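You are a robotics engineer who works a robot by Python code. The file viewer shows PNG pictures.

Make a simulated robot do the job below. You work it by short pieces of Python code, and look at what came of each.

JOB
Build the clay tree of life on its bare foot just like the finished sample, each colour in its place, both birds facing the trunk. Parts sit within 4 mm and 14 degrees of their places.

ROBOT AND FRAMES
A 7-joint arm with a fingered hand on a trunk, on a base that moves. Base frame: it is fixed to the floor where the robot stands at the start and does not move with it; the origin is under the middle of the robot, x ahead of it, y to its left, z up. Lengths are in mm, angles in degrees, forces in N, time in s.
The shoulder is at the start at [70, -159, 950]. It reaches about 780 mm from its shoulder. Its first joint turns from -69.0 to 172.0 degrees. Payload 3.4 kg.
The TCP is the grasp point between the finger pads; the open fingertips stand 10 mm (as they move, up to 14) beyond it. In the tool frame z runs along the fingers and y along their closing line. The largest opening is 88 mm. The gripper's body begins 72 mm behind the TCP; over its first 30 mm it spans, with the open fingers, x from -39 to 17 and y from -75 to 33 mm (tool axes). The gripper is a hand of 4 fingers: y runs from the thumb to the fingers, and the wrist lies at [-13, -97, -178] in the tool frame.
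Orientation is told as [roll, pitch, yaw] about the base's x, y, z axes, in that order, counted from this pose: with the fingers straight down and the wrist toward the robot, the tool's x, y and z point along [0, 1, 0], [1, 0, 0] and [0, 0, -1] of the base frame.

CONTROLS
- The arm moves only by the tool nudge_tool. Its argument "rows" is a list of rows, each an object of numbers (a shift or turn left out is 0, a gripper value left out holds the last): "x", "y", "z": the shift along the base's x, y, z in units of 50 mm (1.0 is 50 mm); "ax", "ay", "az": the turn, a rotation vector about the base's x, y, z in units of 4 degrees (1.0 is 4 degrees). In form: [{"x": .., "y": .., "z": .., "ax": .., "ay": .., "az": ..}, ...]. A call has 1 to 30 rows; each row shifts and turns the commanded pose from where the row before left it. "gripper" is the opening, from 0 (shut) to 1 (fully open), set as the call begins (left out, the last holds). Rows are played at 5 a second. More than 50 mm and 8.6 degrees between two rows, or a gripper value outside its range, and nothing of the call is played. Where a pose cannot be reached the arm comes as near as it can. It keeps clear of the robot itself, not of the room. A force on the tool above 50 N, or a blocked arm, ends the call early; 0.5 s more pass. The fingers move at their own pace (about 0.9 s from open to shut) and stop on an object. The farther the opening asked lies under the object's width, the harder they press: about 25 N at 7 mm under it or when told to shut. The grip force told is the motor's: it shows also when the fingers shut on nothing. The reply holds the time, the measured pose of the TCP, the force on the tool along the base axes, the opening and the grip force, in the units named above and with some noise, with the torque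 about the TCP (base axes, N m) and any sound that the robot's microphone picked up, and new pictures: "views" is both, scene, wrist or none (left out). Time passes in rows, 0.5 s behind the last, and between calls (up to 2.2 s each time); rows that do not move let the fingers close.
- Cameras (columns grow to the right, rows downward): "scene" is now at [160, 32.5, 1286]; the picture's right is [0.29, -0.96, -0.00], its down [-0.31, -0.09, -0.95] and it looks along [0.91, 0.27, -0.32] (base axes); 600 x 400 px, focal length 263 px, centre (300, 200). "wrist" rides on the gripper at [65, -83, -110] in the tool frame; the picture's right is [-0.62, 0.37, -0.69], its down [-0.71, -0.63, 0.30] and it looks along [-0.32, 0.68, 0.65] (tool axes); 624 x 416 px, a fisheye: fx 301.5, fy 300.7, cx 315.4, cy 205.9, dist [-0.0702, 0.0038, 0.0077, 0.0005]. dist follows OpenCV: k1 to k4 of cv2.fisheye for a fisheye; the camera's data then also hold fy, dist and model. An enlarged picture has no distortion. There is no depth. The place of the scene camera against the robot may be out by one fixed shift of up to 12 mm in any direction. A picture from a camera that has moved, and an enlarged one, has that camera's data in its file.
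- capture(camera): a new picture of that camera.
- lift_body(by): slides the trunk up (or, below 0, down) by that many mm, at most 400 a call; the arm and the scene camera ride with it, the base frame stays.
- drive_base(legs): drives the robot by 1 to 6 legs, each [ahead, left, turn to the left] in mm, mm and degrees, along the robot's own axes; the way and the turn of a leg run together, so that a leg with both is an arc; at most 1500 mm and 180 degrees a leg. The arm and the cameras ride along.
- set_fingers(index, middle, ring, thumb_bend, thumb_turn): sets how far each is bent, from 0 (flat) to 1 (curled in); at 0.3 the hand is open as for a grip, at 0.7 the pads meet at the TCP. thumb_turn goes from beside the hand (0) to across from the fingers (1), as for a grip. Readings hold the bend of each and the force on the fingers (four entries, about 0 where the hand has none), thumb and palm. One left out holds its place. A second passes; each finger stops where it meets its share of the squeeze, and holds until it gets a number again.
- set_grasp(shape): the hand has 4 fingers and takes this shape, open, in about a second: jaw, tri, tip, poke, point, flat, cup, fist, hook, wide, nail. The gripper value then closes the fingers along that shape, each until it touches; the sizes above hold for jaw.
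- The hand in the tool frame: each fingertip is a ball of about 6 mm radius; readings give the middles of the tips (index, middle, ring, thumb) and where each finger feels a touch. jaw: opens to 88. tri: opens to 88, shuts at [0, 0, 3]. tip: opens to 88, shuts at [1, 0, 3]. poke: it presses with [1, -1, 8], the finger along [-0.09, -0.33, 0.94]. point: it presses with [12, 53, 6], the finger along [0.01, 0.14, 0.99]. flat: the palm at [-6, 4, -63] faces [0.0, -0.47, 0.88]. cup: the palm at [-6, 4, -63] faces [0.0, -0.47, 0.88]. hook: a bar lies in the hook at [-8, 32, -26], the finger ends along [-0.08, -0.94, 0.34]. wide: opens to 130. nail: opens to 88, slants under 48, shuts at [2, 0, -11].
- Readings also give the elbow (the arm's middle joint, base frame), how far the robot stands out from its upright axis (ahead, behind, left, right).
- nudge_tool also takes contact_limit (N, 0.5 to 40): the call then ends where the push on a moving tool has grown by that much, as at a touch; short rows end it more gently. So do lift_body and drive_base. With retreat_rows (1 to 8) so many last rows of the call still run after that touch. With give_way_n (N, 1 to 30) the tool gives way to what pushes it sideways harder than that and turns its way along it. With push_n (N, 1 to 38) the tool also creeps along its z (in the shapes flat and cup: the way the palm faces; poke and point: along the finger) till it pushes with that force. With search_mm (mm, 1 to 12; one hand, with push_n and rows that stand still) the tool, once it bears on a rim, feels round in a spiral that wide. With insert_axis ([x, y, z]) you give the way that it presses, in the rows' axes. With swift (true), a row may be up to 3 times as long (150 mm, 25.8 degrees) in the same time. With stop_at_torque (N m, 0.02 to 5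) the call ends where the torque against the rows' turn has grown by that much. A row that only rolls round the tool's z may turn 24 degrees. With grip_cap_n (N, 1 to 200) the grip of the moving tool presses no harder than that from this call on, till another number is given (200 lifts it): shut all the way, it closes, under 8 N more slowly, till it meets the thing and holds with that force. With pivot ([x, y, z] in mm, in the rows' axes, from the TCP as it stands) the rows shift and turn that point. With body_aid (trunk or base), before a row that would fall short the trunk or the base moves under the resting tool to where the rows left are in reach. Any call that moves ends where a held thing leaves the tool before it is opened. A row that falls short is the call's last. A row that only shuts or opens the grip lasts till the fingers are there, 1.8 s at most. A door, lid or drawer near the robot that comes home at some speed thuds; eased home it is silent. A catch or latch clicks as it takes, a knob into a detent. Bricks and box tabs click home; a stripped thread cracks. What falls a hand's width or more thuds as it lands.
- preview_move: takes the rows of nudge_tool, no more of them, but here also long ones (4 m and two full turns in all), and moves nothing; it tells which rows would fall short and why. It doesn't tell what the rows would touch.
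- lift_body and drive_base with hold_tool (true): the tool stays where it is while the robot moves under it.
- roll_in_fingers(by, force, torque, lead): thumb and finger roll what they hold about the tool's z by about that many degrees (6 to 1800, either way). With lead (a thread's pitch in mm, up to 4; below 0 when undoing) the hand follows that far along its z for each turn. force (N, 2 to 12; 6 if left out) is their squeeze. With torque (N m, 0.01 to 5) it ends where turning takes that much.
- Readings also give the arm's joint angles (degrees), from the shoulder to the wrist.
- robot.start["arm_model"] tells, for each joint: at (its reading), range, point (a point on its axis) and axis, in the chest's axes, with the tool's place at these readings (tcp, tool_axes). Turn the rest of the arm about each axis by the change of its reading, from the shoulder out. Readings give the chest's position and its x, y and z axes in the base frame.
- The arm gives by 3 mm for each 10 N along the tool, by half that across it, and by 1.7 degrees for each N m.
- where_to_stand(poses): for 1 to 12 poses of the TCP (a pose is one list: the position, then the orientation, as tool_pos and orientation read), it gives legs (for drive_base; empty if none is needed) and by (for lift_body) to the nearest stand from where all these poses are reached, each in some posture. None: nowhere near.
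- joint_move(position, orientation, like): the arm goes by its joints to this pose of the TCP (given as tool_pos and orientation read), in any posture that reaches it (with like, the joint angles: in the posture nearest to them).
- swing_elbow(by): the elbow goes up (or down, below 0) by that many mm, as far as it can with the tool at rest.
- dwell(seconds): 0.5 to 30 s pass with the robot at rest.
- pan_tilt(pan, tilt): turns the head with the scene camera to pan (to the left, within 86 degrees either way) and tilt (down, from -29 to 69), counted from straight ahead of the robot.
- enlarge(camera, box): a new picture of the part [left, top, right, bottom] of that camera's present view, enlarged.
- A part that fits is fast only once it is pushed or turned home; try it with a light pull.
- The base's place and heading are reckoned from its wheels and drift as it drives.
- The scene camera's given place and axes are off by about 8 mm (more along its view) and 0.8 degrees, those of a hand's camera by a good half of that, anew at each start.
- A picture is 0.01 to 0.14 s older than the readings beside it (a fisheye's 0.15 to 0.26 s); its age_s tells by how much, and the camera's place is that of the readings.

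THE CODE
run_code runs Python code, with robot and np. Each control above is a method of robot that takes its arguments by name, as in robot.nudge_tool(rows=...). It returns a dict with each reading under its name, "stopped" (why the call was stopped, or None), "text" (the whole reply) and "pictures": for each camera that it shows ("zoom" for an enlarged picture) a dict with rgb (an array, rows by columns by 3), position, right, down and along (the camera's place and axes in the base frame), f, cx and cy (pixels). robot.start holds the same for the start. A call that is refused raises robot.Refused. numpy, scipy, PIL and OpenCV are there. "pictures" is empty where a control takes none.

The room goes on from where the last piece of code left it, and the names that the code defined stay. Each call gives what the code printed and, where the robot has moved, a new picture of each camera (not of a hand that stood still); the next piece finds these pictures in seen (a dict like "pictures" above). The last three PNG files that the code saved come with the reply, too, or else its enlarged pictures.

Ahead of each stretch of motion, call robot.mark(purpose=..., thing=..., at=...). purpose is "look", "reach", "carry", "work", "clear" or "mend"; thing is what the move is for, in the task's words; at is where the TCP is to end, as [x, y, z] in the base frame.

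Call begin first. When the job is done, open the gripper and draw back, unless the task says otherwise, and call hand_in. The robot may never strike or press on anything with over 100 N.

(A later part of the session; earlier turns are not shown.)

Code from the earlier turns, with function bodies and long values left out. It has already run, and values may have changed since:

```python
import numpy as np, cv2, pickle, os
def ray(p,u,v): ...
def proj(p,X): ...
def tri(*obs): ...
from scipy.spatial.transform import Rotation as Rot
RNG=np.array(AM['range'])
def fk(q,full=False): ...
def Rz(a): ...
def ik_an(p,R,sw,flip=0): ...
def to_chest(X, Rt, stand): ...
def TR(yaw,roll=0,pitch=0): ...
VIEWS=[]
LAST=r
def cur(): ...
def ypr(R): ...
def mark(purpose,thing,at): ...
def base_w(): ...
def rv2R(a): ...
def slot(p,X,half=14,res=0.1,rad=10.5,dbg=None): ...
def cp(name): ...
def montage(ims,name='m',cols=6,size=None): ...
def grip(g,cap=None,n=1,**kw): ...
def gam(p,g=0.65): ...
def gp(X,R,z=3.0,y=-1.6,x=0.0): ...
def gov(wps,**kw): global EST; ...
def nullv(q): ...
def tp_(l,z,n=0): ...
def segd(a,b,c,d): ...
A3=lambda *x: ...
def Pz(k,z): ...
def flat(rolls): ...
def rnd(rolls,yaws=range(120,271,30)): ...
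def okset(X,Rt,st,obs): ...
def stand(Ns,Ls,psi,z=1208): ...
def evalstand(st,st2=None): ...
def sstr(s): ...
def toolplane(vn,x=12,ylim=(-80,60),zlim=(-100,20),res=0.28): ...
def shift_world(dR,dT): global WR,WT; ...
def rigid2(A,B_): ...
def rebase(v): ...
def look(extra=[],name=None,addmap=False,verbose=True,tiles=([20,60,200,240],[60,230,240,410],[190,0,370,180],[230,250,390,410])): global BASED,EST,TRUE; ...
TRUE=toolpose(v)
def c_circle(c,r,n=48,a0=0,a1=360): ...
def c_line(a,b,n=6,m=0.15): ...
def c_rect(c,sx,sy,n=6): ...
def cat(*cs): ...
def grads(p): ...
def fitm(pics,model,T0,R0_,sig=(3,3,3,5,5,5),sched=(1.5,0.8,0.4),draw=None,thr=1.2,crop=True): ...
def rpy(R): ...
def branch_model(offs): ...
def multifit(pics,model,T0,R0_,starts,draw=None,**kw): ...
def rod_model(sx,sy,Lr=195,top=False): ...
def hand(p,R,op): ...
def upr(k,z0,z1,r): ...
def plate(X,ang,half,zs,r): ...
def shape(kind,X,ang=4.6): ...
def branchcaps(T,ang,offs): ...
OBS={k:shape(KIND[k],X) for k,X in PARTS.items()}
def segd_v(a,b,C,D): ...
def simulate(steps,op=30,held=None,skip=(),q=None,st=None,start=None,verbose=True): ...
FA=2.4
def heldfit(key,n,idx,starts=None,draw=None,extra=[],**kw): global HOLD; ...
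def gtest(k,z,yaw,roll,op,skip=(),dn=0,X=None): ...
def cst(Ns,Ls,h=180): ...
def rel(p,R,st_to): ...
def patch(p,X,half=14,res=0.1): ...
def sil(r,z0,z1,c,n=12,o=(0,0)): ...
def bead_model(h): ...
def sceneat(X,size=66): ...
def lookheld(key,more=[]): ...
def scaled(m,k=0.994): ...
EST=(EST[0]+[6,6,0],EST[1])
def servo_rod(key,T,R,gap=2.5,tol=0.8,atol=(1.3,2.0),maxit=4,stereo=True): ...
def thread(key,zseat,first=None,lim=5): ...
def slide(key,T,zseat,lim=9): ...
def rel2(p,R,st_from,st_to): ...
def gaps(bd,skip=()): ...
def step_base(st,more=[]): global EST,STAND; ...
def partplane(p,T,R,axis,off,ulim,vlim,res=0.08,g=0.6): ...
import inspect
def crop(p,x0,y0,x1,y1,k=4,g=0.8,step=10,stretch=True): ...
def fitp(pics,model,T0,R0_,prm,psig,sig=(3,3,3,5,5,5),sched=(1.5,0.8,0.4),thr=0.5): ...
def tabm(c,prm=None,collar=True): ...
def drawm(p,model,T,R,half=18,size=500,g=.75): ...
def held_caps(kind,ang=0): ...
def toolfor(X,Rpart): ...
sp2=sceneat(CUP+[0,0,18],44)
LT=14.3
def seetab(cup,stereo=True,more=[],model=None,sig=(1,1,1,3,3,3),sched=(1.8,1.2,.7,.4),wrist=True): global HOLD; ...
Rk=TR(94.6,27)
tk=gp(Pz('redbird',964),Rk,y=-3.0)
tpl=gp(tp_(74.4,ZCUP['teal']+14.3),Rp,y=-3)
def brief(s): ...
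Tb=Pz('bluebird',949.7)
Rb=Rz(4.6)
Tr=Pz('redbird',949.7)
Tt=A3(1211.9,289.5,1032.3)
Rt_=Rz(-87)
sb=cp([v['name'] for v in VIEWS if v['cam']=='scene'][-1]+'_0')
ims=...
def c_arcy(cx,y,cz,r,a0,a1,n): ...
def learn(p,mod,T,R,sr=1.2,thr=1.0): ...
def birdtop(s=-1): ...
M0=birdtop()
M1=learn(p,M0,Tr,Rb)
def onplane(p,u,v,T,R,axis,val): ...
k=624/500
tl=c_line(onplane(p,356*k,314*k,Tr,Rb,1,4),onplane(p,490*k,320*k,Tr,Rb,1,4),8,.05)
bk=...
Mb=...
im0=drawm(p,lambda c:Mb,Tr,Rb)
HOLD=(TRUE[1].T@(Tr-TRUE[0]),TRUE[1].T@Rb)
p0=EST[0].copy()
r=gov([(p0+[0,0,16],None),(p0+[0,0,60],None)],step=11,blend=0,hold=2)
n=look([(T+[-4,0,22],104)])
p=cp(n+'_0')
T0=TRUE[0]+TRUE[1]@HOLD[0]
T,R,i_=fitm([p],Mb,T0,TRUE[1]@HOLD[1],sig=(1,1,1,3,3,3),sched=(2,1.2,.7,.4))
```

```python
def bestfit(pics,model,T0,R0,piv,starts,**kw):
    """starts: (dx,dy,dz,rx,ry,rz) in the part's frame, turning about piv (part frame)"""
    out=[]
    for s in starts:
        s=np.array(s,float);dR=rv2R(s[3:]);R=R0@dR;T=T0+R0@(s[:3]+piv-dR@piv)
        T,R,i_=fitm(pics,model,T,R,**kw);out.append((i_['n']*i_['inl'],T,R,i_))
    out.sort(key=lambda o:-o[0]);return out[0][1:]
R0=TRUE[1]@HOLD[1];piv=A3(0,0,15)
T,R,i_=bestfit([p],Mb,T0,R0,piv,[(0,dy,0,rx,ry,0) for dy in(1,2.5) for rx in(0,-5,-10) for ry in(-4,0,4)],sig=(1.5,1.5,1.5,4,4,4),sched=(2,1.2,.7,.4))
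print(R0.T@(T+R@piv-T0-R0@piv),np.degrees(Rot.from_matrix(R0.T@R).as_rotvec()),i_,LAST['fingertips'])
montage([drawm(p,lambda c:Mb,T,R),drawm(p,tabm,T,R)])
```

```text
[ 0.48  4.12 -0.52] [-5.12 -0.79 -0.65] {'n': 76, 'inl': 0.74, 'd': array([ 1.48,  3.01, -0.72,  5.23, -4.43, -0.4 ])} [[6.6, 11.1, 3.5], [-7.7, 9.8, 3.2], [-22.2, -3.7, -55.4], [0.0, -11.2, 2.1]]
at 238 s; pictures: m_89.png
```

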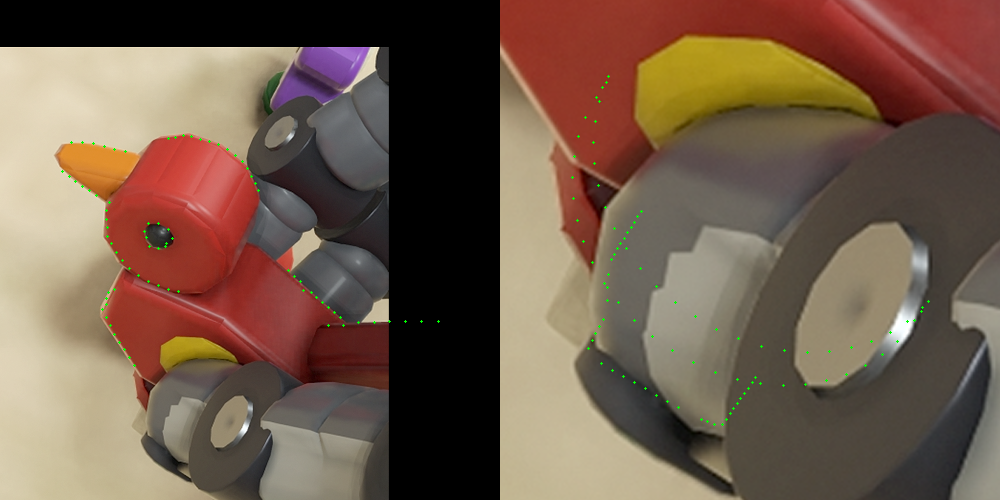

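```python
HOLD=(TRUE[1].T@(T-TRUE[0]),TRUE[1].T@R);OBS.pop('redbird',None)
CAMB=Rz(180.1)@(sp2['position']-A3(1754.9,-15,0));print(CAMB)
def vis(s,X,op=14):
    st=s['st'];C=Rz(st[2])@CAMB+A3(st[0],st[1],0);p_,R_,P,A=fk(s['q'],True);Rb=Rz(st[2]);o=A3(st[0],st[1],st[3]);P=P@Rb.T+o
    bd=hand(*s['start'],op);bd['upper']=(P[1],P[3],48);bd['fore']=(P[3],P[5],40)
    return sorted([(round(segd(C,X,a,b)-r_),k) for k,(a,b,r_) in bd.items()])[:2]
CUP=tp_(74.4,1032.6);RP=Rz(FA+90)
t,Rt=toolfor(CUP+[0,0,LT+22],RP);print(t,ypr(Rt),base_w())
hc=held_caps('bird')
for Nq,Lq in [(1690,200),(1690,260),(1690,330),(1720,260),(1720,330)]:
    SQ=cst(Nq,Lq);w=rel(t+[-20,0,80],Rt,SQ)
    s2=simulate([(EST[0]+[0,0,40],EST[1]),w,('base',SQ),(t,Rt)],op=14,held=hc,verbose=False);print(Nq,Lq,w[0].round(),brief(s2),vis(s2,CUP+[0,0,28]))
```

```text
[ 152.73  -26.77 1507.35]
[1206.75  439.86 1087.02] [-79.23 171.67 -27.07] [1610.93    1.46 -180.07]
1690 200 [1038.  401. 1167.] mm (-9686, 3) D 575 head 214 arm [(-142, 'floor', 'fore')] [(16, 'teal', 'held4')] sw 86 q [-2947, -5712, -8761, 9057, -2901, 5605, -737] [(9, 'thumb1'), (18, 'middle1')]
1690 260 [1038.  341. 1167.] mm (-9435, 1) D 575 head 153 arm [(-86, 'floor', 'fore')] [(16, 'teal', 'held4')] sw 90 q [-8234, 2910, 1723, -6512, 2941, 4084, 629] [(7, 'thumb1'), (18, 'middle1')]
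1690 330 [1038.  271. 1167.] mm (-4573, 1) D 573 head 182 arm [(-108, 'floor', 'fore')] [(16, 'teal', 'held4')] sw 103 q [-4628, 375, 3890, -732, 782, 2289, -2963] [(5, 'thumb1'), (17, 'thumb2')]
1720 260 [1008.  341. 1167.] mm (-14583, 3) D 575 head 45 arm [(-150, 'floor', 'fore')] [(16, 'teal', 'held4')] sw -140 q [-3926, 7205, -14160, -3929, -1651, 1922, -5099] [(7, 'thumb1'), (18, 'middle1')]
1720 330 [1008.  271. 1167.] mm (-7765, 7) D 575 head 0 arm [(-131, 'floor', 'fore')] [(16, 'teal', 'held4')] sw 55 q [-5327, 3236, 3006, -169, 1432, -561, -5707] [(5, 'thumb1'), (17, 'thumb2')]
at 238 s; pictures: none, as the robot has not moved
```

```python
import types,builtins
def gl(code):
    import dis
    s={i.argval for i in dis.get_instructions(code) if i.opname in('LOAD_GLOBAL','LOAD_NAME')}
    for c in code.co_consts:
        if isinstance(c,types.CodeType): s|=gl(c)
    return s
used={}
for k_,f_ in list(globals().items()):
    if isinstance(f_,types.FunctionType) and f_.__globals__ is globals():
        for g_ in gl(f_.__code__):
            if not hasattr(builtins,g_) and not isinstance(globals().get(g_),(types.FunctionType,types.ModuleType,type)): used.setdefault(g_,[]).append(k_)
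for g_,l_ in sorted(used.items()): print(g_,l_[:6])
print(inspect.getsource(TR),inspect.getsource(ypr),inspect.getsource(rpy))
```

```text
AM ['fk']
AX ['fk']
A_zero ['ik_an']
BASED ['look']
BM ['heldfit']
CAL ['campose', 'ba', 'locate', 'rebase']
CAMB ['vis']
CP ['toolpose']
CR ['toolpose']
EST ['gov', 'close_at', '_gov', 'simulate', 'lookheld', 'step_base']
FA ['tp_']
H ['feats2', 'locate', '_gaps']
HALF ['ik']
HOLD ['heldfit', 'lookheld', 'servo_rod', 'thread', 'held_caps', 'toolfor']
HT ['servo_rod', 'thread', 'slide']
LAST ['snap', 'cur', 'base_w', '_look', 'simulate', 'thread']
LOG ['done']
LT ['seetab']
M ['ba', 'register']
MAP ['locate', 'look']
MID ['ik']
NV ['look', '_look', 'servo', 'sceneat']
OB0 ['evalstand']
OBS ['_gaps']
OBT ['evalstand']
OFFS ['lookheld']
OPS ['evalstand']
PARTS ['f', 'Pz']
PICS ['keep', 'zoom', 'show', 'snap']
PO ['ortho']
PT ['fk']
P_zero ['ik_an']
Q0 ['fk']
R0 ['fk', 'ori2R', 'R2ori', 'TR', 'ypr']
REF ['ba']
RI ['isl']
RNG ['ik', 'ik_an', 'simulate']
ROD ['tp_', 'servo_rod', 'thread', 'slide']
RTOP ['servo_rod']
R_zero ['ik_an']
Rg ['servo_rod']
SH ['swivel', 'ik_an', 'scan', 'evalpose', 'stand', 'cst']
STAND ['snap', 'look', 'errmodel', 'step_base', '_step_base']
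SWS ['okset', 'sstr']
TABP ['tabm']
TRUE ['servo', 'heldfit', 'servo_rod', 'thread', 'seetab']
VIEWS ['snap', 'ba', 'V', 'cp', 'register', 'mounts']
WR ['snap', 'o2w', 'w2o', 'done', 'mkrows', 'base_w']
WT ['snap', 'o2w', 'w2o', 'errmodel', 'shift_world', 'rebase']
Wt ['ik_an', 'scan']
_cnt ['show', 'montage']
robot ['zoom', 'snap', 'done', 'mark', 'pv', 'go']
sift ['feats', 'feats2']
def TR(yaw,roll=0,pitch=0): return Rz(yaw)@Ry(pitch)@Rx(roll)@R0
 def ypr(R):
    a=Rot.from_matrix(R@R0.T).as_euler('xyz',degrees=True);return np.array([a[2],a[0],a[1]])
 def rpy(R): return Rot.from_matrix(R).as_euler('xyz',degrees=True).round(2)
at 238 s; pictures: none, as the robot has not moved
```

```python
R0=np.array([[0,1,0],[1,0,0],[0,0,-1.]])
print(ypr(TRUE[1]),ypr(cur()[1]))
t,Rt=toolfor(CUP+[0,0,LT+22],RP);print(t,ypr(Rt),base_w())
for Nq,Lq in [(1690,200),(1690,260),(1690,330),(1720,260),(1720,330)]:
    SQ=cst(Nq,Lq);w=rel(t+[-20,0,80],Rt,SQ)
    s2=simulate([(EST[0]+[0,0,40],EST[1]),w,('base',SQ),(t,Rt)],op=14,held=hc,verbose=False);print(Nq,Lq,w[0].round(),brief(s2),vis(s2,CUP+[0,0,28]))
```

```text
[94.43 27.05 -0.15] [94.53 27.1  -0.4 ]
[1206.75  439.86 1087.02] [-177.15   27.8    -5.29] [1610.93    1.46 -180.07]
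1690 200 [1038.  401. 1167.] mm (34, 2) D 551 head 346 arm [(40, 'rod', 'fore')] [(16, 'teal', 'held4')] sw 80 q [117, 74, 57, 67, -41, -52, -19] [(9, 'thumb1'), (18, 'middle1')]
1690 260 [1038.  341. 1167.] mm (33, 1) D 551 head 346 arm [(45, 'rod', 'fore')] [(16, 'teal', 'held4')] sw 80 q [123, 76, 52, 82, -49, -44, -7] [(7, 'thumb1'), (18, 'middle1')]
1690 330 [1038.  271. 1167.] mm (32, 1) D 551 head 346 arm [(43, 'rod', 'flange')] [(16, 'teal', 'held4')] sw 78 q [128, 74, 47, 94, -59, -37, 10] [(5, 'thumb1'), (17, 'thumb2')]
1720 260 [1008.  341. 1167.] mm (34, 2) D 551 head 346 arm [] [(16, 'teal', 'held4')] sw 79 q [114, 70, 60, 73, -46, -46, -10] [(7, 'thumb1'), (18, 'middle1')]
1720 330 [1008.  271. 1167.] mm (34, 2) D 551 head 346 arm [] [(16, 'teal', 'held4')] sw 77 q [119, 68, 55, 86, -55, -37, 6] [(5, 'thumb1'), (17, 'thumb2')]
at 238 s; pictures: none, as the robot has not moved
```

```python
SQ=cst(1690,215);w=rel(t+[-20,0,80],Rt,SQ)
r=gov([(EST[0]+[0,0,40],EST[1]),w],step=32,blend=20)
n=step_base(SQ)
r=gov([(t+[-4,0,30],Rt),(t,Rt)],step=22,blend=12,hold=2)
T=EST[0]+EST[1]@HOLD[0];n=look([(T+[0,-4,22],104),(CUP,90),(tp_(133.9,1032.6),90)]);sp=sceneat(T+[0,0,-5],50)
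p=cp(n+'_0');T0=TRUE[0]+TRUE[1]@HOLD[0];Ri=TRUE[1]@HOLD[1]
montage([drawm(p,lambda c:Mb,T0,Ri),gam(cp(n+'_1')),gam(sp),drawm(sp,tabm,T0,Ri)],cols=4)
```

```text
t241.0 W [1038.4  387.  1162.4] [-177.5   28.1   -5.8] F [ 0.4 -0.1 -0.2] op 9.5 gf 10.1 q [127, 68, 54, 62, -42, -59, -12] sw 83 cz 1210.4  
t242.8 W [1184.5  443.8 1163.7] [-177.5   28.1   -5.8] F [-0.   1.1 -0.9] op 9.1 gf 9.5 q [127, 68, 54, 62, -42, -59, -12] sw 83 cz 1209.9  
base [1750.1   54.6 -179.7] wanted [1759.9   56.4  180. ] [610.0, 259.0, 266.0, 547.0]
rebased [0.  7.2] base [1745.6   49.8 -179.6]
v91 n 4402 tool [1179.71  438.51 1166.54] [-177.45   27.95   -5.48] true-read [ 0.  -0.   2.8]
t245.1 W [1202.5  439.  1083.4] [-177.5   27.9   -5.7] F [-0.2  0.2 -0.2] op 8.9 gf 9.9 q [123, 77, 50, 73, -43, -49, -16] sw 81 cz 1209.7  
rebased [-0.   4.1] base [1749.1   51.8 -179.6]
v92 n 3133 tool [1206.02  441.15 1087.55] [-177.46   28.     -5.57] true-read [0.  0.  4.2]
at 245 s; pictures: scene, wrist
```

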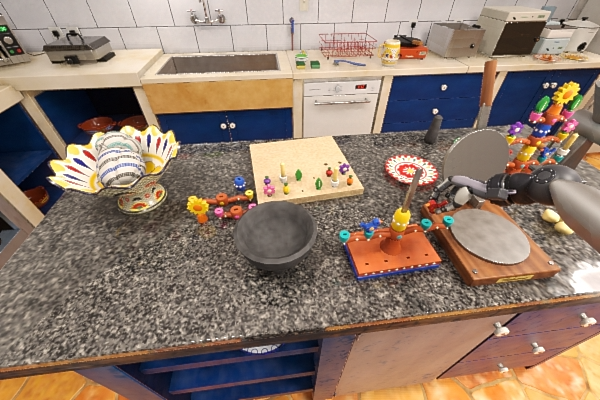

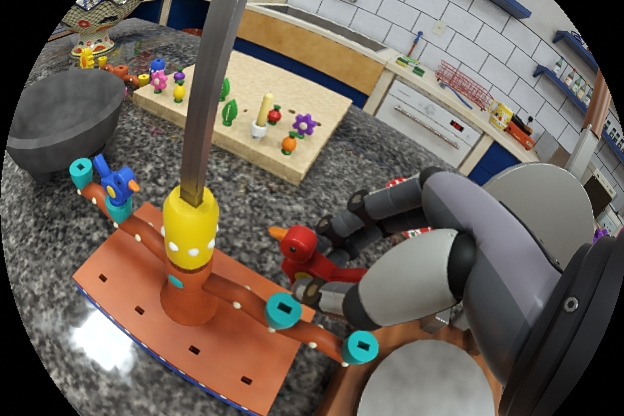

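```python
ims=[drawm(p,lambda c:Mb,T0,Ri),gam(cp(n+'_1')),gam(sp),drawm(sp,tabm,T0,Ri)];print([i.shape for i in ims])
montage(ims,cols=2)
```

```text
[(500, 500, 3), (624, 624, 3), (400, 600, 3), (500, 500, 3)]
at 245 s; pictures: m_91.png
```

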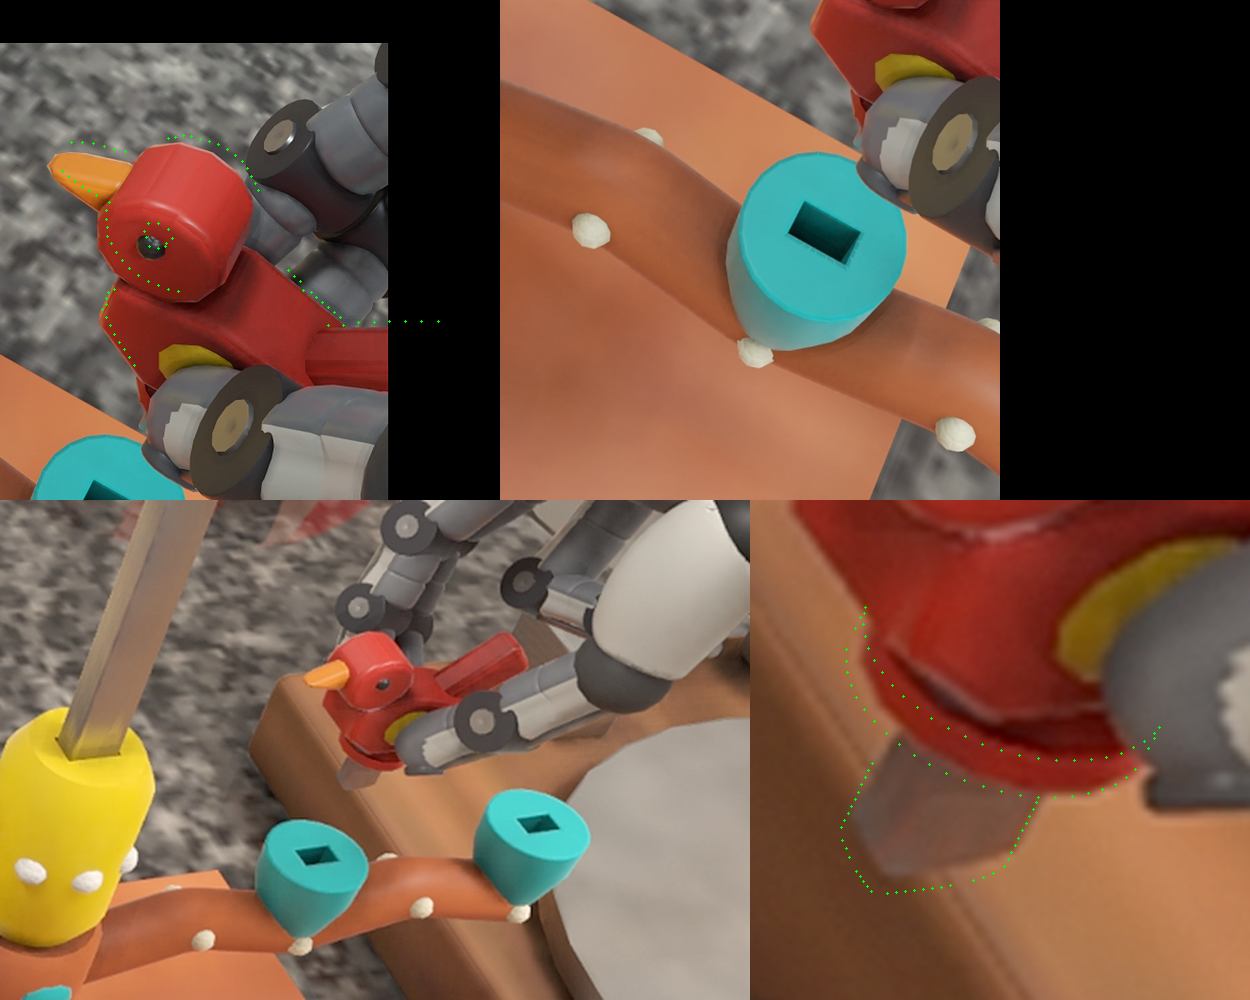

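```python
def birdm(c):
    if np.linalg.norm(c)<300: return Mb
    return cat(tabm(c),c_arcy(-13.6,-6.3,30,1.6,0,330,8),(Mb[0][-12:],Mb[1][-12:]))
T,R,i_=bestfit([p,sp],birdm,T0,Ri,piv,[(0,dy,0,rx,0,0) for dy in(0,-1) for rx in(0,3)],sig=(1.5,1.5,1.5,4,4,4),sched=(2,1.2,.7,.4),thr=.5)
print(T,rpy(R),i_,T-T0)
def slot2(pa,pb,X,rad=7):
    X=np.array(X,float)
    for it in range(2):
        s1=slot(pa,X,rad=rad);s2=slot(pb,X,rad=rad);X,e=tri((pa,*proj(pa,s1[0])),(pb,*proj(pb,s2[0])))
    print('slot',X.round(2),e,'angle',round(s1[1],1),round(s2[1],1),s1[2].round(1),s2[2].round(1));return X
CUP=slot2(cp(n+'_1'),sp,tp_(74.4,1032.6));CUPR=slot2(cp(n+'_2'),sp,tp_(133.9,1032.6));print(tp_(74.4,1032.6),tp_(133.9,1032.6))
montage([drawm(q,birdm,T,R) for q in (p,sp)])
```

```text
[1204.94  440.02 1070.64] [ 3.98 -0.52 92.25] {'n': 177, 'inl': 0.76, 'd': array([0.31, 0.3 , 1.18, 0.7 , 0.72, 0.14])} [0.53 0.31 1.2 ]
slot [1205.01  438.77 1033.05] [0.1, 0.1] angle 93.1 93.2 [9.1 5.4] [9.  5.4]
slot [1202.13  498.08 1033.11] [0.1, 0.1] angle 93.1 93.2 [9.  5.4] [8.9 5.3]
[1205.23  438.48 1032.6 ] [1202.74  497.93 1032.6 ]
at 245 s; pictures: m_92.png
```

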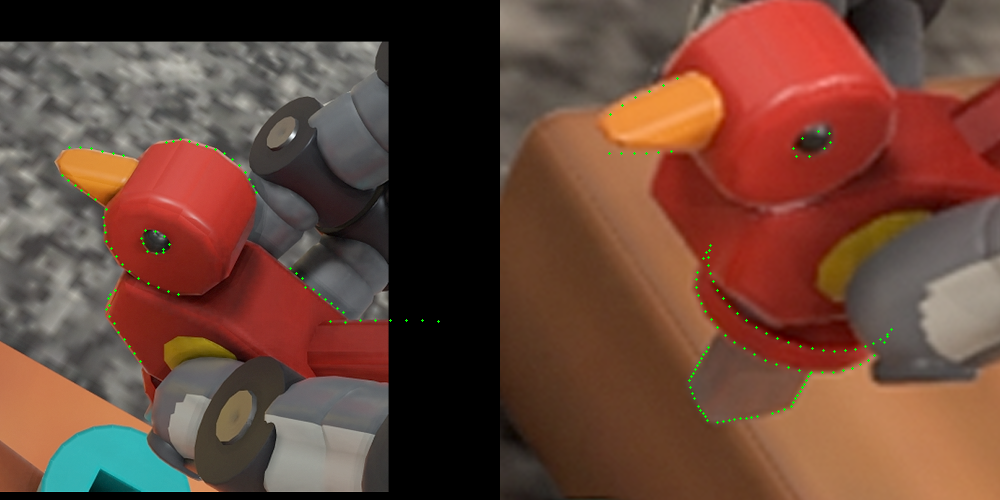

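```python
HOLD=(TRUE[1].T@(T-TRUE[0]),TRUE[1].T@R)
def seetab(cup,model=None,stereo=True,more=[],aim=(0,0,-3),box=100,sig=(1,1,1,3,3,3),sched=(1.8,1.2,.7,.4),wrist=True,starts=[(0,0,0,0,0,0)],piv=A3(0,0,15)):
    global HOLD,PX
    model=model or tabm
    T=EST[0]+EST[1]@HOLD[0];n=look([(T+EST[1]@HOLD[1]@A3(*aim),box)]+more,verbose=False);pics=[cp(n+'_0')] if wrist else []
    if stereo: pics.append(sceneat(T+[0,0,3],44))
    T0=TRUE[0]+TRUE[1]@HOLD[0];T,R,i_=bestfit(pics,model,T0,TRUE[1]@HOLD[1],piv,starts,sig=sig,sched=sched,thr=.5);PX=pics
    HOLD=(TRUE[1].T@(T-TRUE[0]),TRUE[1].T@R);tip=T-R@A3(0,0,LT)
    print(n,'collar-cup',(T-cup).round(2),'tip-cup',(tip-cup).round(2),'rpy',rpy(R),'moved',(T-T0).round(2),i_['n'],i_['inl'])
    return T,R,[drawm(q,model,T,R) for q in pics]
RP=Rz(92.8);t,Rt=toolfor(CUP+[0,0,LT+3],RP)
r=gov([(t,Rt)],step=9,rstep=2,hold=2)
T,R,dr=seetab(CUP,birdm,aim=(-2,0,22),box=104,starts=[(0,0,0,a_,0,0) for a_ in(0,-3,3)]);montage(dr)
```

```text
t246.4 W [1204.7  439.7 1064.9] [-176.8   28.6   -1.8] F [-0.3  0.1 -0.6] op 8.3 gf 10.0 q [120, 74, 49, 70, -40, -51, -17] sw 77 cz 1209.7  
v94 collar-cup [-0.37 -1.05 18.08] tip-cup [-0.18 -1.03  3.78] rpy [-0.76 -0.04 91.93] moved [ 0.17 -0.33 -0.5 ] 176 0.8
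at 246 s; pictures: scene, wrist, m_93.png
```

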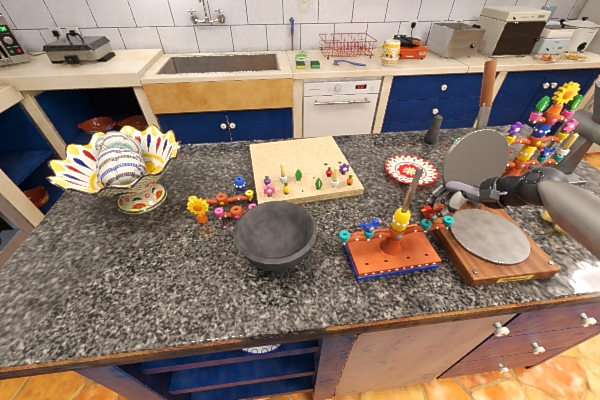

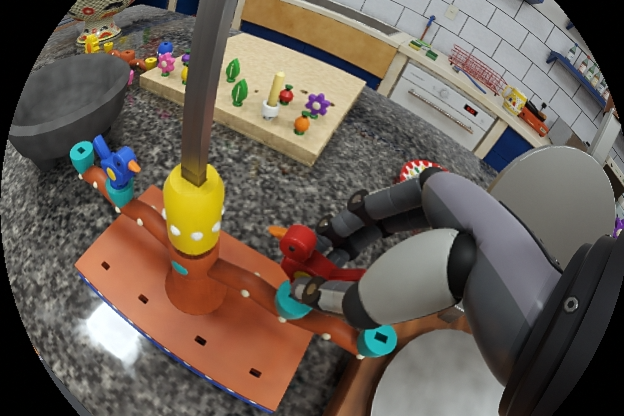

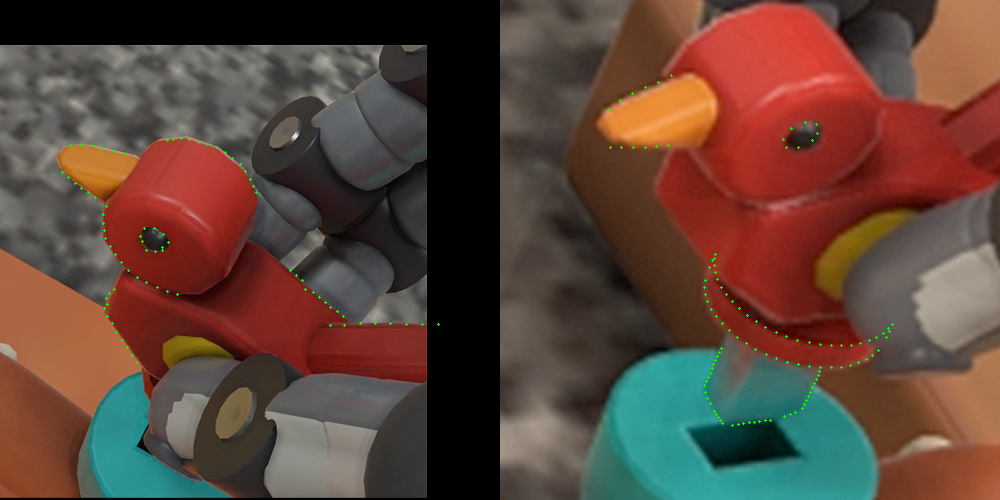

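```python
def collarm(c):
    az=np.degrees(np.arctan2(c[1],c[0]));return cat(c_circle([0,0,0],7.85,24,az-80,az+86),c_circle([0,0,2.85],7.85,24,az-80,az+86))
def insert(cup,T,R,over=2.5,lim=4,bias=(0,0)):
    tip=T-R@A3(0,0,LT);e=np.r_[cup[:2]-(0.75*tip+0.25*T)[:2]+bias,0];p0=EST[0].copy();gap=tip[2]-cup[2]
    r=gov([(p0+e+[0,0,-max(gap-1.5,0.5)],None),(p0+e+[0,0,-(T[2]-cup[2])-over],None)],step=3,blend=0,ease=False,contact_limit=lim,hold=2)
    print('insert: stopped',r['stopped'],'force',r.get('mean force'),'ff',r['finger forces']);return r
r=insert(CUP,T,R)
T,R,dr=seetab(CUP,lambda c:Mb if np.linalg.norm(c)<300 else cat(collarm(c),c_arcy(-13.6,-6.3,30,1.6,0,330,8)),aim=(-2,0,22),box=104);montage(dr)
```

```text
t248.4 W [1206.6  440.4 1043.8] [-176.8   28.3   -1.8] F [-0.4  0.9  1.1] op 8.3 gf 10.2 q [117, 74, 49, 70, -37, -49, -20] sw 75 cz 1209.7  
insert: stopped None force [-0.57, 0.74, 1.09] ff [4.2, 5.3, 0.0, 0.1, 9.2, 0.0]
v96 collar-cup [ 0.18 -0.1  -0.71] tip-cup [ -0.01  -0.3  -15.01] rpy [ 0.79  0.77 92.1 ] moved [-0.17 -0.37  0.85] 124 0.64
at 248 s; pictures: scene, wrist, m_94.png
```

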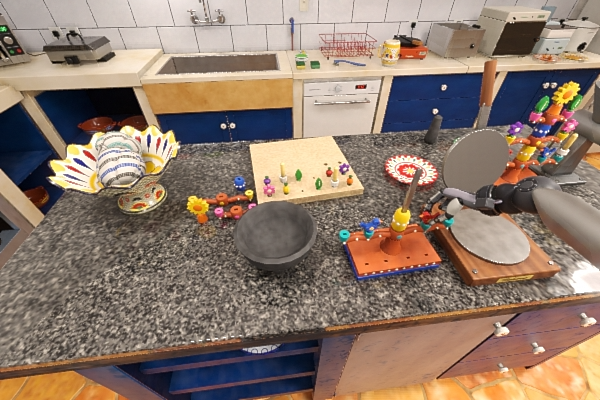

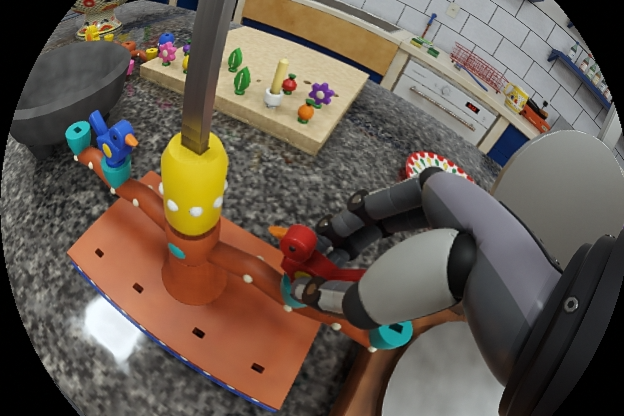

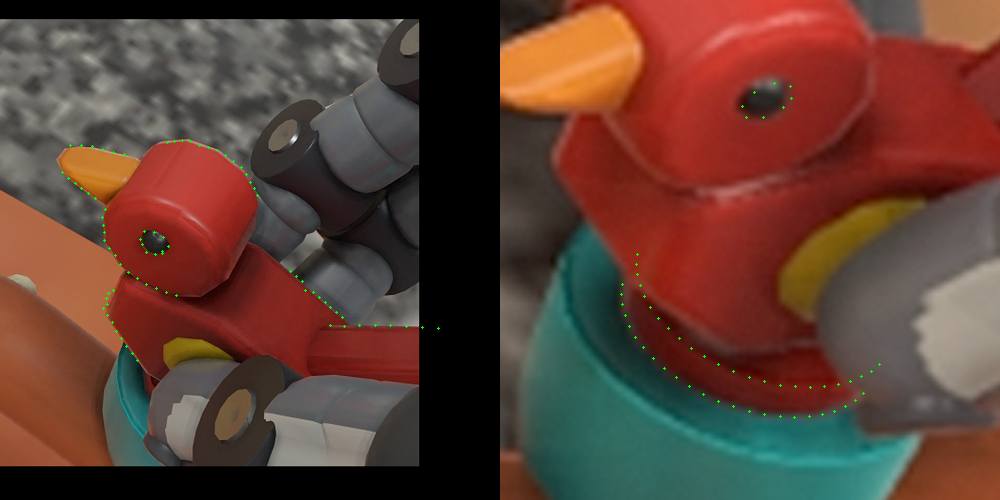

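```python
OBS['redbird']=shape('bird',CUP,92.4)
def gtest2(X,yaw,roll,op,skip=(),pitch=0):
    R=TR(yaw,roll,pitch);g=gaps(hand(gp(X,R),R,op),skip=tuple(skip));return [(k,v) for k,v in sorted(g.items(),key=lambda t:t[1][0])[:3]]
print('own candle');
for roll in (15,22,30,38): 
    R=TR(184,roll);X=Pz('holder1',967);bd=hand(gp(X,R),R,38);c=OBS['holder1'][1]
    print(roll,sorted([(round(segd(a,b,c[0],c[1]+[0,0,12])-r_-c[2]),k) for k,(a,b,r_) in bd.items()])[:3])
for yaw in (94,115,139,160,184,205,230,274): print('pick',yaw,gtest2(Pz('holder1',967),yaw,24,38,('holder1',)))
for yaw in (92,137,160,182,205,227,250,272): print('place',yaw,gtest2(CUPR+[0,0,17],yaw,24,38))
```

```text
own candle
15 [(4, 'palm2'), (8, 'thenar'), (12, 'thumb1')]
22 [(10, 'palm2'), (12, 'thenar'), (12, 'thumb1')]
30 [(12, 'thumb1'), (13, 'index1'), (15, 'middle1')]
38 [(12, 'thumb1'), (13, 'index1'), (15, 'middle1')]
pick 94 [('orange', (6, 'index2')), ('leaf1', (6, 'thumb1')), ('floor', (8, 'middle1'))]
pick 115 [('orange', (0, 'middle3')), ('floor', (8, 'middle1')), ('leaf1', (12, 'thumb1'))]
pick 139 [('orange', (7, 'middle3')), ('floor', (8, 'middle1')), ('redfruit', (20, 'index1'))]
pick 160 [('orange', (3, 'ring3')), ('floor', (8, 'middle1')), ('redfruit', (14, 'index1'))]
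pick 184 [('orange', (7, 'ring2')), ('floor', (8, 'middle1')), ('redfruit', (11, 'index2'))]
pick 205 [('redfruit', (4, 'middle3')), ('floor', (8, 'middle1')), ('orange', (12, 'ring2'))]
pick 230 [('floor', (8, 'middle1')), ('redfruit', (11, 'ring3')), ('orange', (14, 'thumb2'))]
pick 274 [('leaf1', (4, 'index2')), ('orange', (7, 'thumb1')), ('floor', (8, 'middle1'))]
place 92 [('redbird', (-2, 'thumb2')), ('teal', (16, 'middle1')), ('ARM-rod', (21, 'cam'))]
place 137 [('teal', (16, 'middle1')), ('pressdisc', (17, 'middle3')), ('redbird', (19, 'thumb1'))]
place 160 [('teal', (16, 'middle1')), ('pressdisc', (17, 'middle3'))]
place 182 [('pressdisc', (9, 'palm-24')), ('teal', (16, 'middle1'))]
place 205 [('pressdisc', (9, 'palm-24')), ('teal', (16, 'middle1')), ('redbird', (22, 'index1'))]
place 227 [('ARM-pressdisc', (1, 'flange')), ('pressdisc', (12, 'palm-24')), ('redbird', (13, 'index1'))]
place 250 [('ARM-pressdisc', (-9, 'flange')), ('redbird', (3, 'index2')), ('pressdisc', (8, 'palm-24'))]
place 272 [('redbird', (-4, 'index2')), ('ARM-pressdisc', (-4, 'flange')), ('teal', (16, 'middle1'))]
at 248 s; pictures: none, as the robot has not moved
```

```python
Rk=TR(192,25);tk=gp(Pz('holder1',967),Rk);Rp=TR(192-2.2,25);tpl=gp(CUPR+[0,0,17.3],Rp)
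for Ls in (180,215,260):
  SP=cst(1545,Ls)
  s=simulate([(EST[0]+[0,0,70],EST[1]),rel(tk+[25,0,190],Rk,SP),('base',SP),(tk+[-10,20,90],Rk),(tk+[0,0,30],Rk),(tk,Rk)],op=38,skip=('redbird','teal','holder1'),verbose=False);print(Ls,rel(tk+[25,0,190],Rk,SP)[0].round(),brief(s))
  for Nq,Lq in [(1690,Ls),(1690,260),(1690,300),(1720,300)]:
    SQ=cst(Nq,Lq)
    s2=simulate([(tk+[0,0,100],Rk),(rel2(tpl+[-20,0,60],Rp,SP,SQ)[0]*[1,1,0]+[0,0,1165],Rp),('base',SQ),(tpl+[0,0,40],Rp),(tpl,Rp)],op=26,q=s['q'],st=s['st'],start=s['start'],skip=('holder1','floor','redfruit','orange'),verbose=False);print('   ',Nq,Lq,brief(s2),vis(s2,CUPR+[0,0,3]))
```

```text
180 [1100.  302. 1160.] mm (34, 6) D 575 head 346 arm [(-23, 'rod', 'fore')] [(7, 'orange', 'ring2'), (8, 'floor', 'middle1')] sw 64 q [87, 33, 64, 27, -24, -52, -32]
    1690 180 mm (-7576, 1) D 574 head 107 arm [(-24, 'rod', 'fore')] [(7, 'pressdisc', 'palm-24'), (12, 'teal', 'middle1')] sw 127 q [7629, -1741, -2736, 397, 4233, -1887, -1111] [(7, 'thumb1'), (12, 'middle1')]
    1690 260 mm (41, 6) D 568 head 346 arm [(-24, 'rod', 'fore')] [(7, 'pressdisc', 'palm-24'), (12, 'teal', 'middle1')] sw 72 q [110, 66, 55, 56, -34, -59, -30] [(5, 'thumb1'), (12, 'middle1')]
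    1690 300 mm (47, 1) D 568 head 346 arm [(-24, 'rod', 'fore')] [(7, 'pressdisc', 'palm-24'), (12, 'teal', 'middle1')] sw 72 q [115, 68, 52, 67, -38, -52, -22] [(4, 'thumb1'), (12, 'middle1')]
    1720 300 mm (45, 6) D 568 head 346 arm [(-24, 'rod', 'fore')] [(7, 'pressdisc', 'palm-24'), (12, 'teal', 'middle1')] sw 70 q [108, 60, 56, 56, -33, -55, -26] [(4, 'thumb1'), (12, 'middle1')]
215 [1101.  267. 1160.] mm (43, 1) D 567 head 346 arm [(-45, 'rod', 'fore')] [(6, 'rod', 'thumb1'), (7, 'orange', 'ring2')] sw 64 q [90, 35, 63, 39, -28, -45, -25]
    1690 215 mm (21, 6) D 575 head 346 arm [(-43, 'rod', 'fore')] [(7, 'pressdisc', 'palm-24'), (12, 'teal', 'middle1')] sw 54 q [109, 57, 39, 35, -11, -67, -44] [(6, 'thumb1'), (12, 'middle1')]
    1690 260 mm (41, 6) D 558 head 346 arm [(-43, 'rod', 'fore')] [(7, 'pressdisc', 'palm-24'), (12, 'teal', 'middle1')] sw 72 q [110, 66, 56, 56, -34, -59, -30] [(5, 'thumb1'), (12, 'middle1')]
    1690 300 mm (47, 1) D 556 head 346 arm [(-43, 'rod', 'fore')] [(7, 'pressdisc', 'palm-24'), (12, 'teal', 'middle1')] sw 73 q [115, 68, 52, 67, -39, -52, -22] [(4, 'thumb1'), (12, 'middle1')]
    1720 300 mm (45, 6) D 559 head 346 arm [(-43, 'rod', 'fore')] [(7, 'pressdisc', 'palm-24'), (12, 'teal', 'middle1')] sw 70 q [108, 60, 56, 56, -34, -55, -25] [(4, 'thumb1'), (12, 'middle1')]
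260 [1101.  222. 1160.] mm (43, 1) D 554 head 346 arm [(-17, 'rod', 'fore')] [(-2, 'rod', 'thumb2'), (7, 'orange', 'ring2')] sw 64 q [92, 35, 61, 47, -33, -38, -17]
    1690 260 mm (41, 6) D 558 head 346 arm [(-15, 'rod', 'fore')] [(7, 'pressdisc', 'palm-24'), (12, 'teal', 'middle1')] sw 72 q [109, 66, 56, 56, -35, -59, -29] [(5, 'thumb1'), (12, 'middle1')]
    1690 260 mm (41, 6) D 558 head 346 arm [(-15, 'rod', 'fore')] [(7, 'pressdisc', 'palm-24'), (12, 'teal', 'middle1')] sw 72 q [109, 66, 56, 56, -35, -59, -29] [(5, 'thumb1'), (12, 'middle1')]
    1690 300 mm (47, 1) D 545 head 346 arm [(-15, 'rod', 'fore')] [(7, 'pressdisc', 'palm-24'), (12, 'teal', 'middle1')] sw 73 q [114, 68, 53, 67, -39, -52, -22] [(4, 'thumb1'), (12, 'middle1')]
    1720 300 mm (44, 6) D 559 head 346 arm [(-15, 'rod', 'fore')] [(7, 'pressdisc', 'palm-24'), (12, 'teal', 'middle1')] sw 71 q [108, 60, 57, 56, -34, -55, -25] [(4, 'thumb1'), (12, 'middle1')]
at 248 s; pictures: none, as the robot has not moved
```

```python
def static(p,R,st,sw,op=30,skip=()):
    st=list(st)+[LAST['chest position'][2]+4];pc=to_chest(p,R,st);sol=ik_an(*pc,sw)[0]
    best=None
    for o in sol:
        q=o[3];m=np.minimum(q-RNG[:,0],RNG[:,1]-q);m[3]=RNG[3,1]-q[3]
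        if q[3]<0 or q[5]>0 or q[1]<-15: continue
        if best is None or m.min()>best[0]: best=(m.min(),q)
    if best is None: return None
    q=best[1];_,_,P,A=fk(q,True);P=P@Rz(st[2]).T+A3(st[0],st[1],st[3]);bd=hand(p,R,op);bd['upper']=(P[1],P[3],48);bd['fore']=(P[3],P[5],38);g=gaps(bd,skip)
    return dict(q=q,mm=round(best[0]),D=round(np.linalg.norm(P[5]-P[1])),arm=min([(x[0],k[4:],x[1]) for k,x in g.items() if k.startswith('ARM')]+[(60,'','')]),hand=min([(x[0],k,x[1]) for k,x in g.items() if not k.startswith('ARM') and k!='floor']+[(30,'','')]))
def survey(X,yaw,roll,Ns,Lss,sws=(45,70),op=30,skip=(),pitch=0):
    R=TR(yaw,roll,pitch);p=gp(X,R);o=[];h=None
    for Ls in Lss:
        for sw in sws:
            try: a=static(p,R,cst(Ns,Ls),sw,op,skip)
            except Exception: a=None
            if a and a['D']<562 and a['mm']>8: o.append('%d/%d:a%d,m%d'%(Ls,sw,a['arm'][0],a['mm']));h=a['hand']
    print(yaw,roll,h,' '.join(o))
print('pick holder1')
for yaw in (94,105,139,150): 
    for roll in (22,32): survey(Pz('holder1',967),yaw,roll,1532,(100,160,220),op=38,skip=('holder1',))
print('pick holder2')
for yaw in (94,105,139,165,184,195): survey(Pz('holder2',967),yaw,25,1532,(60,120,180),op=38,skip=('holder2',))
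print('place right')
for yaw in (103,120,137,182): survey(CUPR+[0,0,17],yaw,25,1690,(220,300,380),op=38)
CUPL=tp_(-133.9,1032.4)+[0.6,0,0]
print('place left')
for yaw in (92,103,137,160,182,193): survey(CUPL+[0,0,17],yaw,25,1690,(60,140,220),op=38)
```

```text
pick holder1
94 22 (6, 'leaf1', 'thumb1') 100/45:a60,m37 100/70:a60,m42 160/45:a60,m31 160/70:a60,m36 220/45:a60,m26 220/70:a20,m31
94 32 (6, 'orange', 'index2') 100/45:a60,m19 100/70:a60,m28 160/45:a60,m14 160/70:a39,m23 220/45:a60,m10 220/70:a11,m18
105 22 (3, 'orange', 'middle2') 100/45:a60,m42 100/70:a60,m40 160/45:a60,m36 160/70:a34,m40 220/45:a43,m31 220/70:a7,m37
105 32 (3, 'orange', 'middle2') 100/45:a60,m24 100/70:a60,m30 160/45:a60,m18 160/70:a27,m30 220/45:a32,m14 220/70:a0,m25
139 22 (8, 'orange', 'ring3') 100/45:a42,m58 100/70:a27,m53 160/45:a19,m56 160/70:a-1,m45 220/45:a1,m51 220/70:a-27,m40
139 32 (2, 'orange', 'middle3') 100/45:a25,m58 100/70:a12,m53 160/45:a1,m40 160/70:a-13,m40 220/45:a-19,m34 220/70:a-36,m32
150 22 (4, 'orange', 'ring3') 100/45:a28,m60 100/70:a15,m70 160/45:a5,m57 160/70:a-13,m56 220/45:a-12,m57 220/70:a-39,m48
150 32 (-1, 'orange', 'ring3') 100/45:a10,m61 100/70:a-1,m78 160/45:a-14,m58 160/70:a-27,m60 220/45:a-35,m43 220/70:a-39,m45
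pick holder2
94 25 (4, 'leaf2', 'index2') 60/45:a37,m34 60/70:a37,m38 120/45:a37,m27 120/70:a37,m32
105 25 (3, 'leaf2', 'middle2') 60/45:a39,m37 60/70:a39,m41 120/45:a39,m33 120/70:a39,m39 180/45:a39,m25 180/70:a39,m30
139 25 (4, 'leaf2', 'middle3') 60/45:a60,m51 60/70:a60,m47 120/45:a60,m45 120/70:a60,m43 180/45:a60,m38 180/70:a60,m42
165 25 (1, 'leaf2', 'ring3') 60/45:a60,m54 60/70:a60,m60 120/45:a60,m49 120/70:a60,m56 180/45:a60,m43 180/70:a60,m50
184 25 (5, 'leaf2', 'ring2') 120/45:a60,m46 120/70:a60,m51 180/45:a60,m41 180/70:a60,m46
195 25 None 
place right
103 25 (4, 'redbird', 'thumb2') 220/45:a16,m24 220/70:a16,m36 300/45:a16,m26 300/70:a16,m41 380/45:a16,m22 380/70:a16,m32
120 25 (11, 'redbird', 'thumb1') 220/45:a24,m19 220/70:a24,m27 300/45:a24,m20 300/70:a24,m33 380/45:a24,m25 380/70:a24,m33
137 25 (16, 'teal', 'middle1') 220/45:a45,m18 220/70:a45,m24 300/45:a45,m17 300/70:a45,m26 380/45:a45,m21 380/70:a45,m35
182 25 (8, 'pressdisc', 'palm-24') 220/45:a60,m46 220/70:a60,m58 300/45:a60,m32 300/70:a60,m46 380/45:a60,m28 380/70:a60,m42
place left
92 25 (-4, 'bluebird', 'index2') 60/45:a60,m20 60/70:a60,m28 140/45:a60,m12 140/70:a60,m19 220/70:a60,m11
103 25 (-4, 'bluebird', 'middle2') 60/45:a60,m25 60/70:a60,m36 140/45:a60,m18 140/70:a60,m27 220/45:a60,m11 220/70:a60,m19
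137 25 (2, 'bluebird', 'ring3') 60/45:a60,m15 60/70:a60,m23 140/45:a60,m21 140/70:a60,m29 220/45:a60,m27 220/70:a60,m27
160 25 (-2, 'bluebird', 'ring2') 60/45:a60,m16 60/70:a60,m23 140/45:a60,m19 140/70:a60,m32 220/45:a60,m26 220/70:a60,m30
182 25 (-1, 'bluebird', 'ring2') 60/45:a38,m26 60/70:a38,m38 140/45:a38,m25 140/70:a38,m39 220/45:a38,m28 220/70:a38,m40
193 25 (1, 'bluebird', 'ring2') 60/45:a23,m33 60/70:a23,m47 140/45:a23,m30 140/70:a23,m45 220/45:a23,m31 220/70:a23,m46
at 248 s; pictures: none, as the robot has not moved
```

```python
def mg(X,yaw,roll,op,skip=(),pitch=0):
    R=TR(yaw,roll,pitch);g=gaps(hand(gp(X,R),R,op),skip=tuple(skip));return min([x[0] for k,x in g.items() if k not in('floor','teal') and not k.startswith('ARM')]+[30]),min([x[0] for k,x in g.items() if k.startswith('ARM')]+[60])
yaws=list(range(80,241,10));print('      ',' '.join('%6d'%y for y in yaws))
for nm,X,sk in [('h1',Pz('holder1',968.5),('holder1',)),('h2',Pz('holder2',968.5),('holder2',)),('L',CUPL+[0,0,18.8],()),('R',CUPR+[0,0,18.8],())]:
    for roll in (14,20,28): print('%-2s %2d '%(nm,roll),' '.join('%3d/%2d'%mg(X,y,roll,34,sk) for y in yaws))
```

```text
80     90    100    110    120    130    140    150    160    170    180    190    200    210    220    230    240
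h1 14    7/60   7/60   7/60   5/60   5/60   8/60  11/60   9/60  10/60  13/60  12/60  11/60   9/60   9/60  12/60  15/60  12/60
h1 20    6/60   7/60   7/60   4/60   2/60   5/60   8/60   6/60   6/60   9/60  10/60  11/60   8/60   7/60   9/60  13/60  10/60
h1 28    5/60   7/60   6/60   3/60   0/60   1/60   6/60   2/60   1/60   4/60   5/60   6/60   7/60   4/60   5/60   9/60   6/60
h2 14    7/60   6/60   6/60   2/60   2/60   6/60   9/60   7/60   8/60  11/60  12/60  13/60  14/60  18/60  19/60  16/60  13/60
h2 20    8/60   6/44   5/44   2/60   0/60   3/60   7/60   4/60   4/60   7/60   9/60   9/60  11/60  15/60  18/60  15/60  11/60
h2 28    7/37   7/35   5/37   2/40  -2/60  -1/44   4/45   0/60  -2/60   2/60   4/44   4/41   6/42  11/42  12/41  10/41   7/43
L  14   -2/60  -2/60  -3/60  -5/60  -3/60   3/60   6/60   5/60   7/60   8/60   8/60   9/60  11/35  15/20  15/ 4  10/-9   5/-17
L  20   -1/60  -2/60  -2/60  -6/60  -4/60   1/60   4/60   2/60   3/60   4/60   4/60   5/36   8/21  12/ 4  13/-13   8/-27   3/-26
L  28    0/60  -2/60  -1/60  -6/60  -7/60  -1/60   1/60  -3/60  -2/60  -2/60  -1/37   0/22   4/ 6  10/-14  10/-35   5/-43   1/-21
R  14   -2/ 0  -2/17   1/21   6/12  10/ 7  15/12  19/23  20/38  22/60  24/60  22/60  21/60  23/60  19/37  15/28  10/21   6/15
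R  20   -3/ 9  -2/24   2/18   7/13  11/15  15/24  19/37  18/60  20/60  18/60  15/60  14/60  14/35  17/25  15/16  11/ 9   7/ 3
R  28   -4/22  -1/20   3/17   8/21  12/30  16/42  17/60  16/60  17/60  10/60   6/60   4/33   4/21   6/10   7/ 0   5/-8   3/-13
at 248 s; pictures: none, as the robot has not moved
```

```python
Rk=TR(140,18);tk=gp(Pz('holder1',968),Rk);Rp=TR(140-2,18);tpl=gp(CUPR+[0,0,18.3],Rp)
for Ls in (80,120):
  SP=cst(1532,Ls);w=rel(tk+[0,0,170],Rk,SP)
  s=simulate([(EST[0]+[0,0,60],EST[1]),(EST[0]+[-90,-10,90],TR(165,24)),w,('base',SP),(tk+Rk@A3(0,0,-80),Rk),(tk,Rk)],op=36,skip=('redbird','teal','holder1'),verbose=False);print(Ls,w[0].round(),brief(s))
  for Nq,Lq in [(1690,200),(1690,260),(1660,220)]:
    SQ=cst(Nq,Lq)
    s2=simulate([(tk+[0,0,100],Rk),(rel2(tpl+[-20,0,60],Rp,SP,SQ)[0]*[1,1,0]+[0,0,1175],Rp),('base',SQ),(tpl+[0,0,40],Rp),(tpl,Rp)],op=26,q=s['q'],st=s['st'],start=s['start'],skip=('holder1','floor','redfruit','orange'),verbose=False);print('   ',Nq,Lq,brief(s2),vis(s2,CUPR+[0,0,3]))
```

```text
80 [1089.  403. 1141.] mm (37, 1) D 533 head 346 arm [(32, 'rod', 'flange')] [(9, 'orange', 'ring3'), (10, 'floor', 'middle1')] sw 32 q [115, 37, 18, 65, -74, -19, 74]
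    1690 200 mm (17, 1) D 511 head 346 arm [(30, 'rod', 'cam')] [(14, 'teal', 'thumb1'), (17, 'redbird', 'thumb1')] sw 55 q [148, 62, 8, 82, -82, -31, 59] [(-3, 'thumb1'), (6, 'thumb2')]
    1690 260 mm (13, 1) D 511 head 346 arm [(30, 'rod', 'cam')] [(14, 'teal', 'thumb1'), (17, 'redbird', 'thumb1')] sw 46 q [151, 53, 3, 93, -91, -28, 80] [(-4, 'thumb1'), (4, 'thumb2')]
    1660 220 mm (3, 1) D 511 head 346 arm [(30, 'rod', 'cam')] [(14, 'teal', 'thumb1'), (17, 'redbird', 'thumb1')] sw 56 q [161, 63, -3, 94, -92, -32, 70] [(-3, 'thumb1'), (6, 'thumb2')]
120 [1089.  363. 1141.] mm (35, 1) D 533 head 345 arm [(20, 'rod', 'flange')] [(9, 'orange', 'ring3'), (10, 'floor', 'middle1')] sw 26 q [118, 30, 13, 71, -81, -17, 89]
    1690 200 mm (17, 1) D 500 head 346 arm [(30, 'rod', 'cam')] [(14, 'teal', 'thumb1'), (17, 'redbird', 'thumb1')] sw 54 q [148, 61, 8, 82, -82, -31, 59] [(-3, 'thumb1'), (6, 'thumb2')]
    1690 260 mm (13, 1) D 497 head 346 arm [(30, 'rod', 'cam')] [(14, 'teal', 'thumb1'), (17, 'redbird', 'thumb1')] sw 45 q [151, 53, 2, 93, -90, -27, 80] [(-4, 'thumb1'), (4, 'thumb2')]
    1660 220 mm (4, 1) D 497 head 346 arm [(30, 'rod', 'cam')] [(14, 'teal', 'thumb1'), (17, 'redbird', 'thumb1')] sw 54 q [161, 62, -4, 94, -91, -30, 70] [(-3, 'thumb1'), (6, 'thumb2')]
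at 248 s; pictures: none, as the robot has not moved
```

```python
SP=cst(1532,85);w=rel(tk+[0,0,172],Rk,SP)
W1=[(EST[0]+[0,0,60],EST[1]),(EST[0]+[-90,-10,90],TR(165,24)),w]
hv=tk+Rk@A3(0,0,0)+[0,0,30]
s=simulate(W1+[('base',SP),(tk+[0,0,85],Rk),(tk+[0,0,24],Rk)],op=36,skip=(),verbose=False);print(brief(s))
mark('clear','red bird',W1[0][0])
grip(36/88,200)
r=gov(W1[:1],step=16,hold=1)
n=look([(CUP+[0,0,10],110)])
montage([gam(cp(n+'_0')),gam(sceneat(CUP+[0,0,10],44))])
```

```text
mm (37, 1) D 533 head 346 arm [(31, 'rod', 'flange')] [(9, 'redbird', 'index1'), (10, 'holder1', 'thumb1')] sw 34 q [119, 37, 18, 67, -74, -21, 73]
t249.9 W [1205.3  440.1 1044. ] [-176.7   28.4   -1.6] F [-0.1  0.5  0.8] op 36.8 gf 0.0 q [117, 74, 49, 70, -37, -48, -20] sw 74 cz 1209.7  
   tips [[6.8, 24.4, 3.3], [-7.2, 23.6, 2.6], [-21.0, -6.1, -47.2], [-1.2, -25.8, 1.9]] ff [0.0, 0.1, 0.0, 0.0, 0.0, 0.0] tq [0.01, 0.0, -0.03]
t251.4 W [1203.8  438.9 1103.6] [-176.8   28.5   -1.8] F [ 0.7 -0.2  0.4] op 36.9 gf 0.1 q [126, 73, 49, 69, -42, -55, -13] sw 80 cz 1209.7  
v98 n 3631 tool [1204.67  439.61 1105.93] [-176.87   28.36   -1.62] true-read [0.9 0.7 2.3]
at 251 s; pictures: scene, wrist, m_95.png
```

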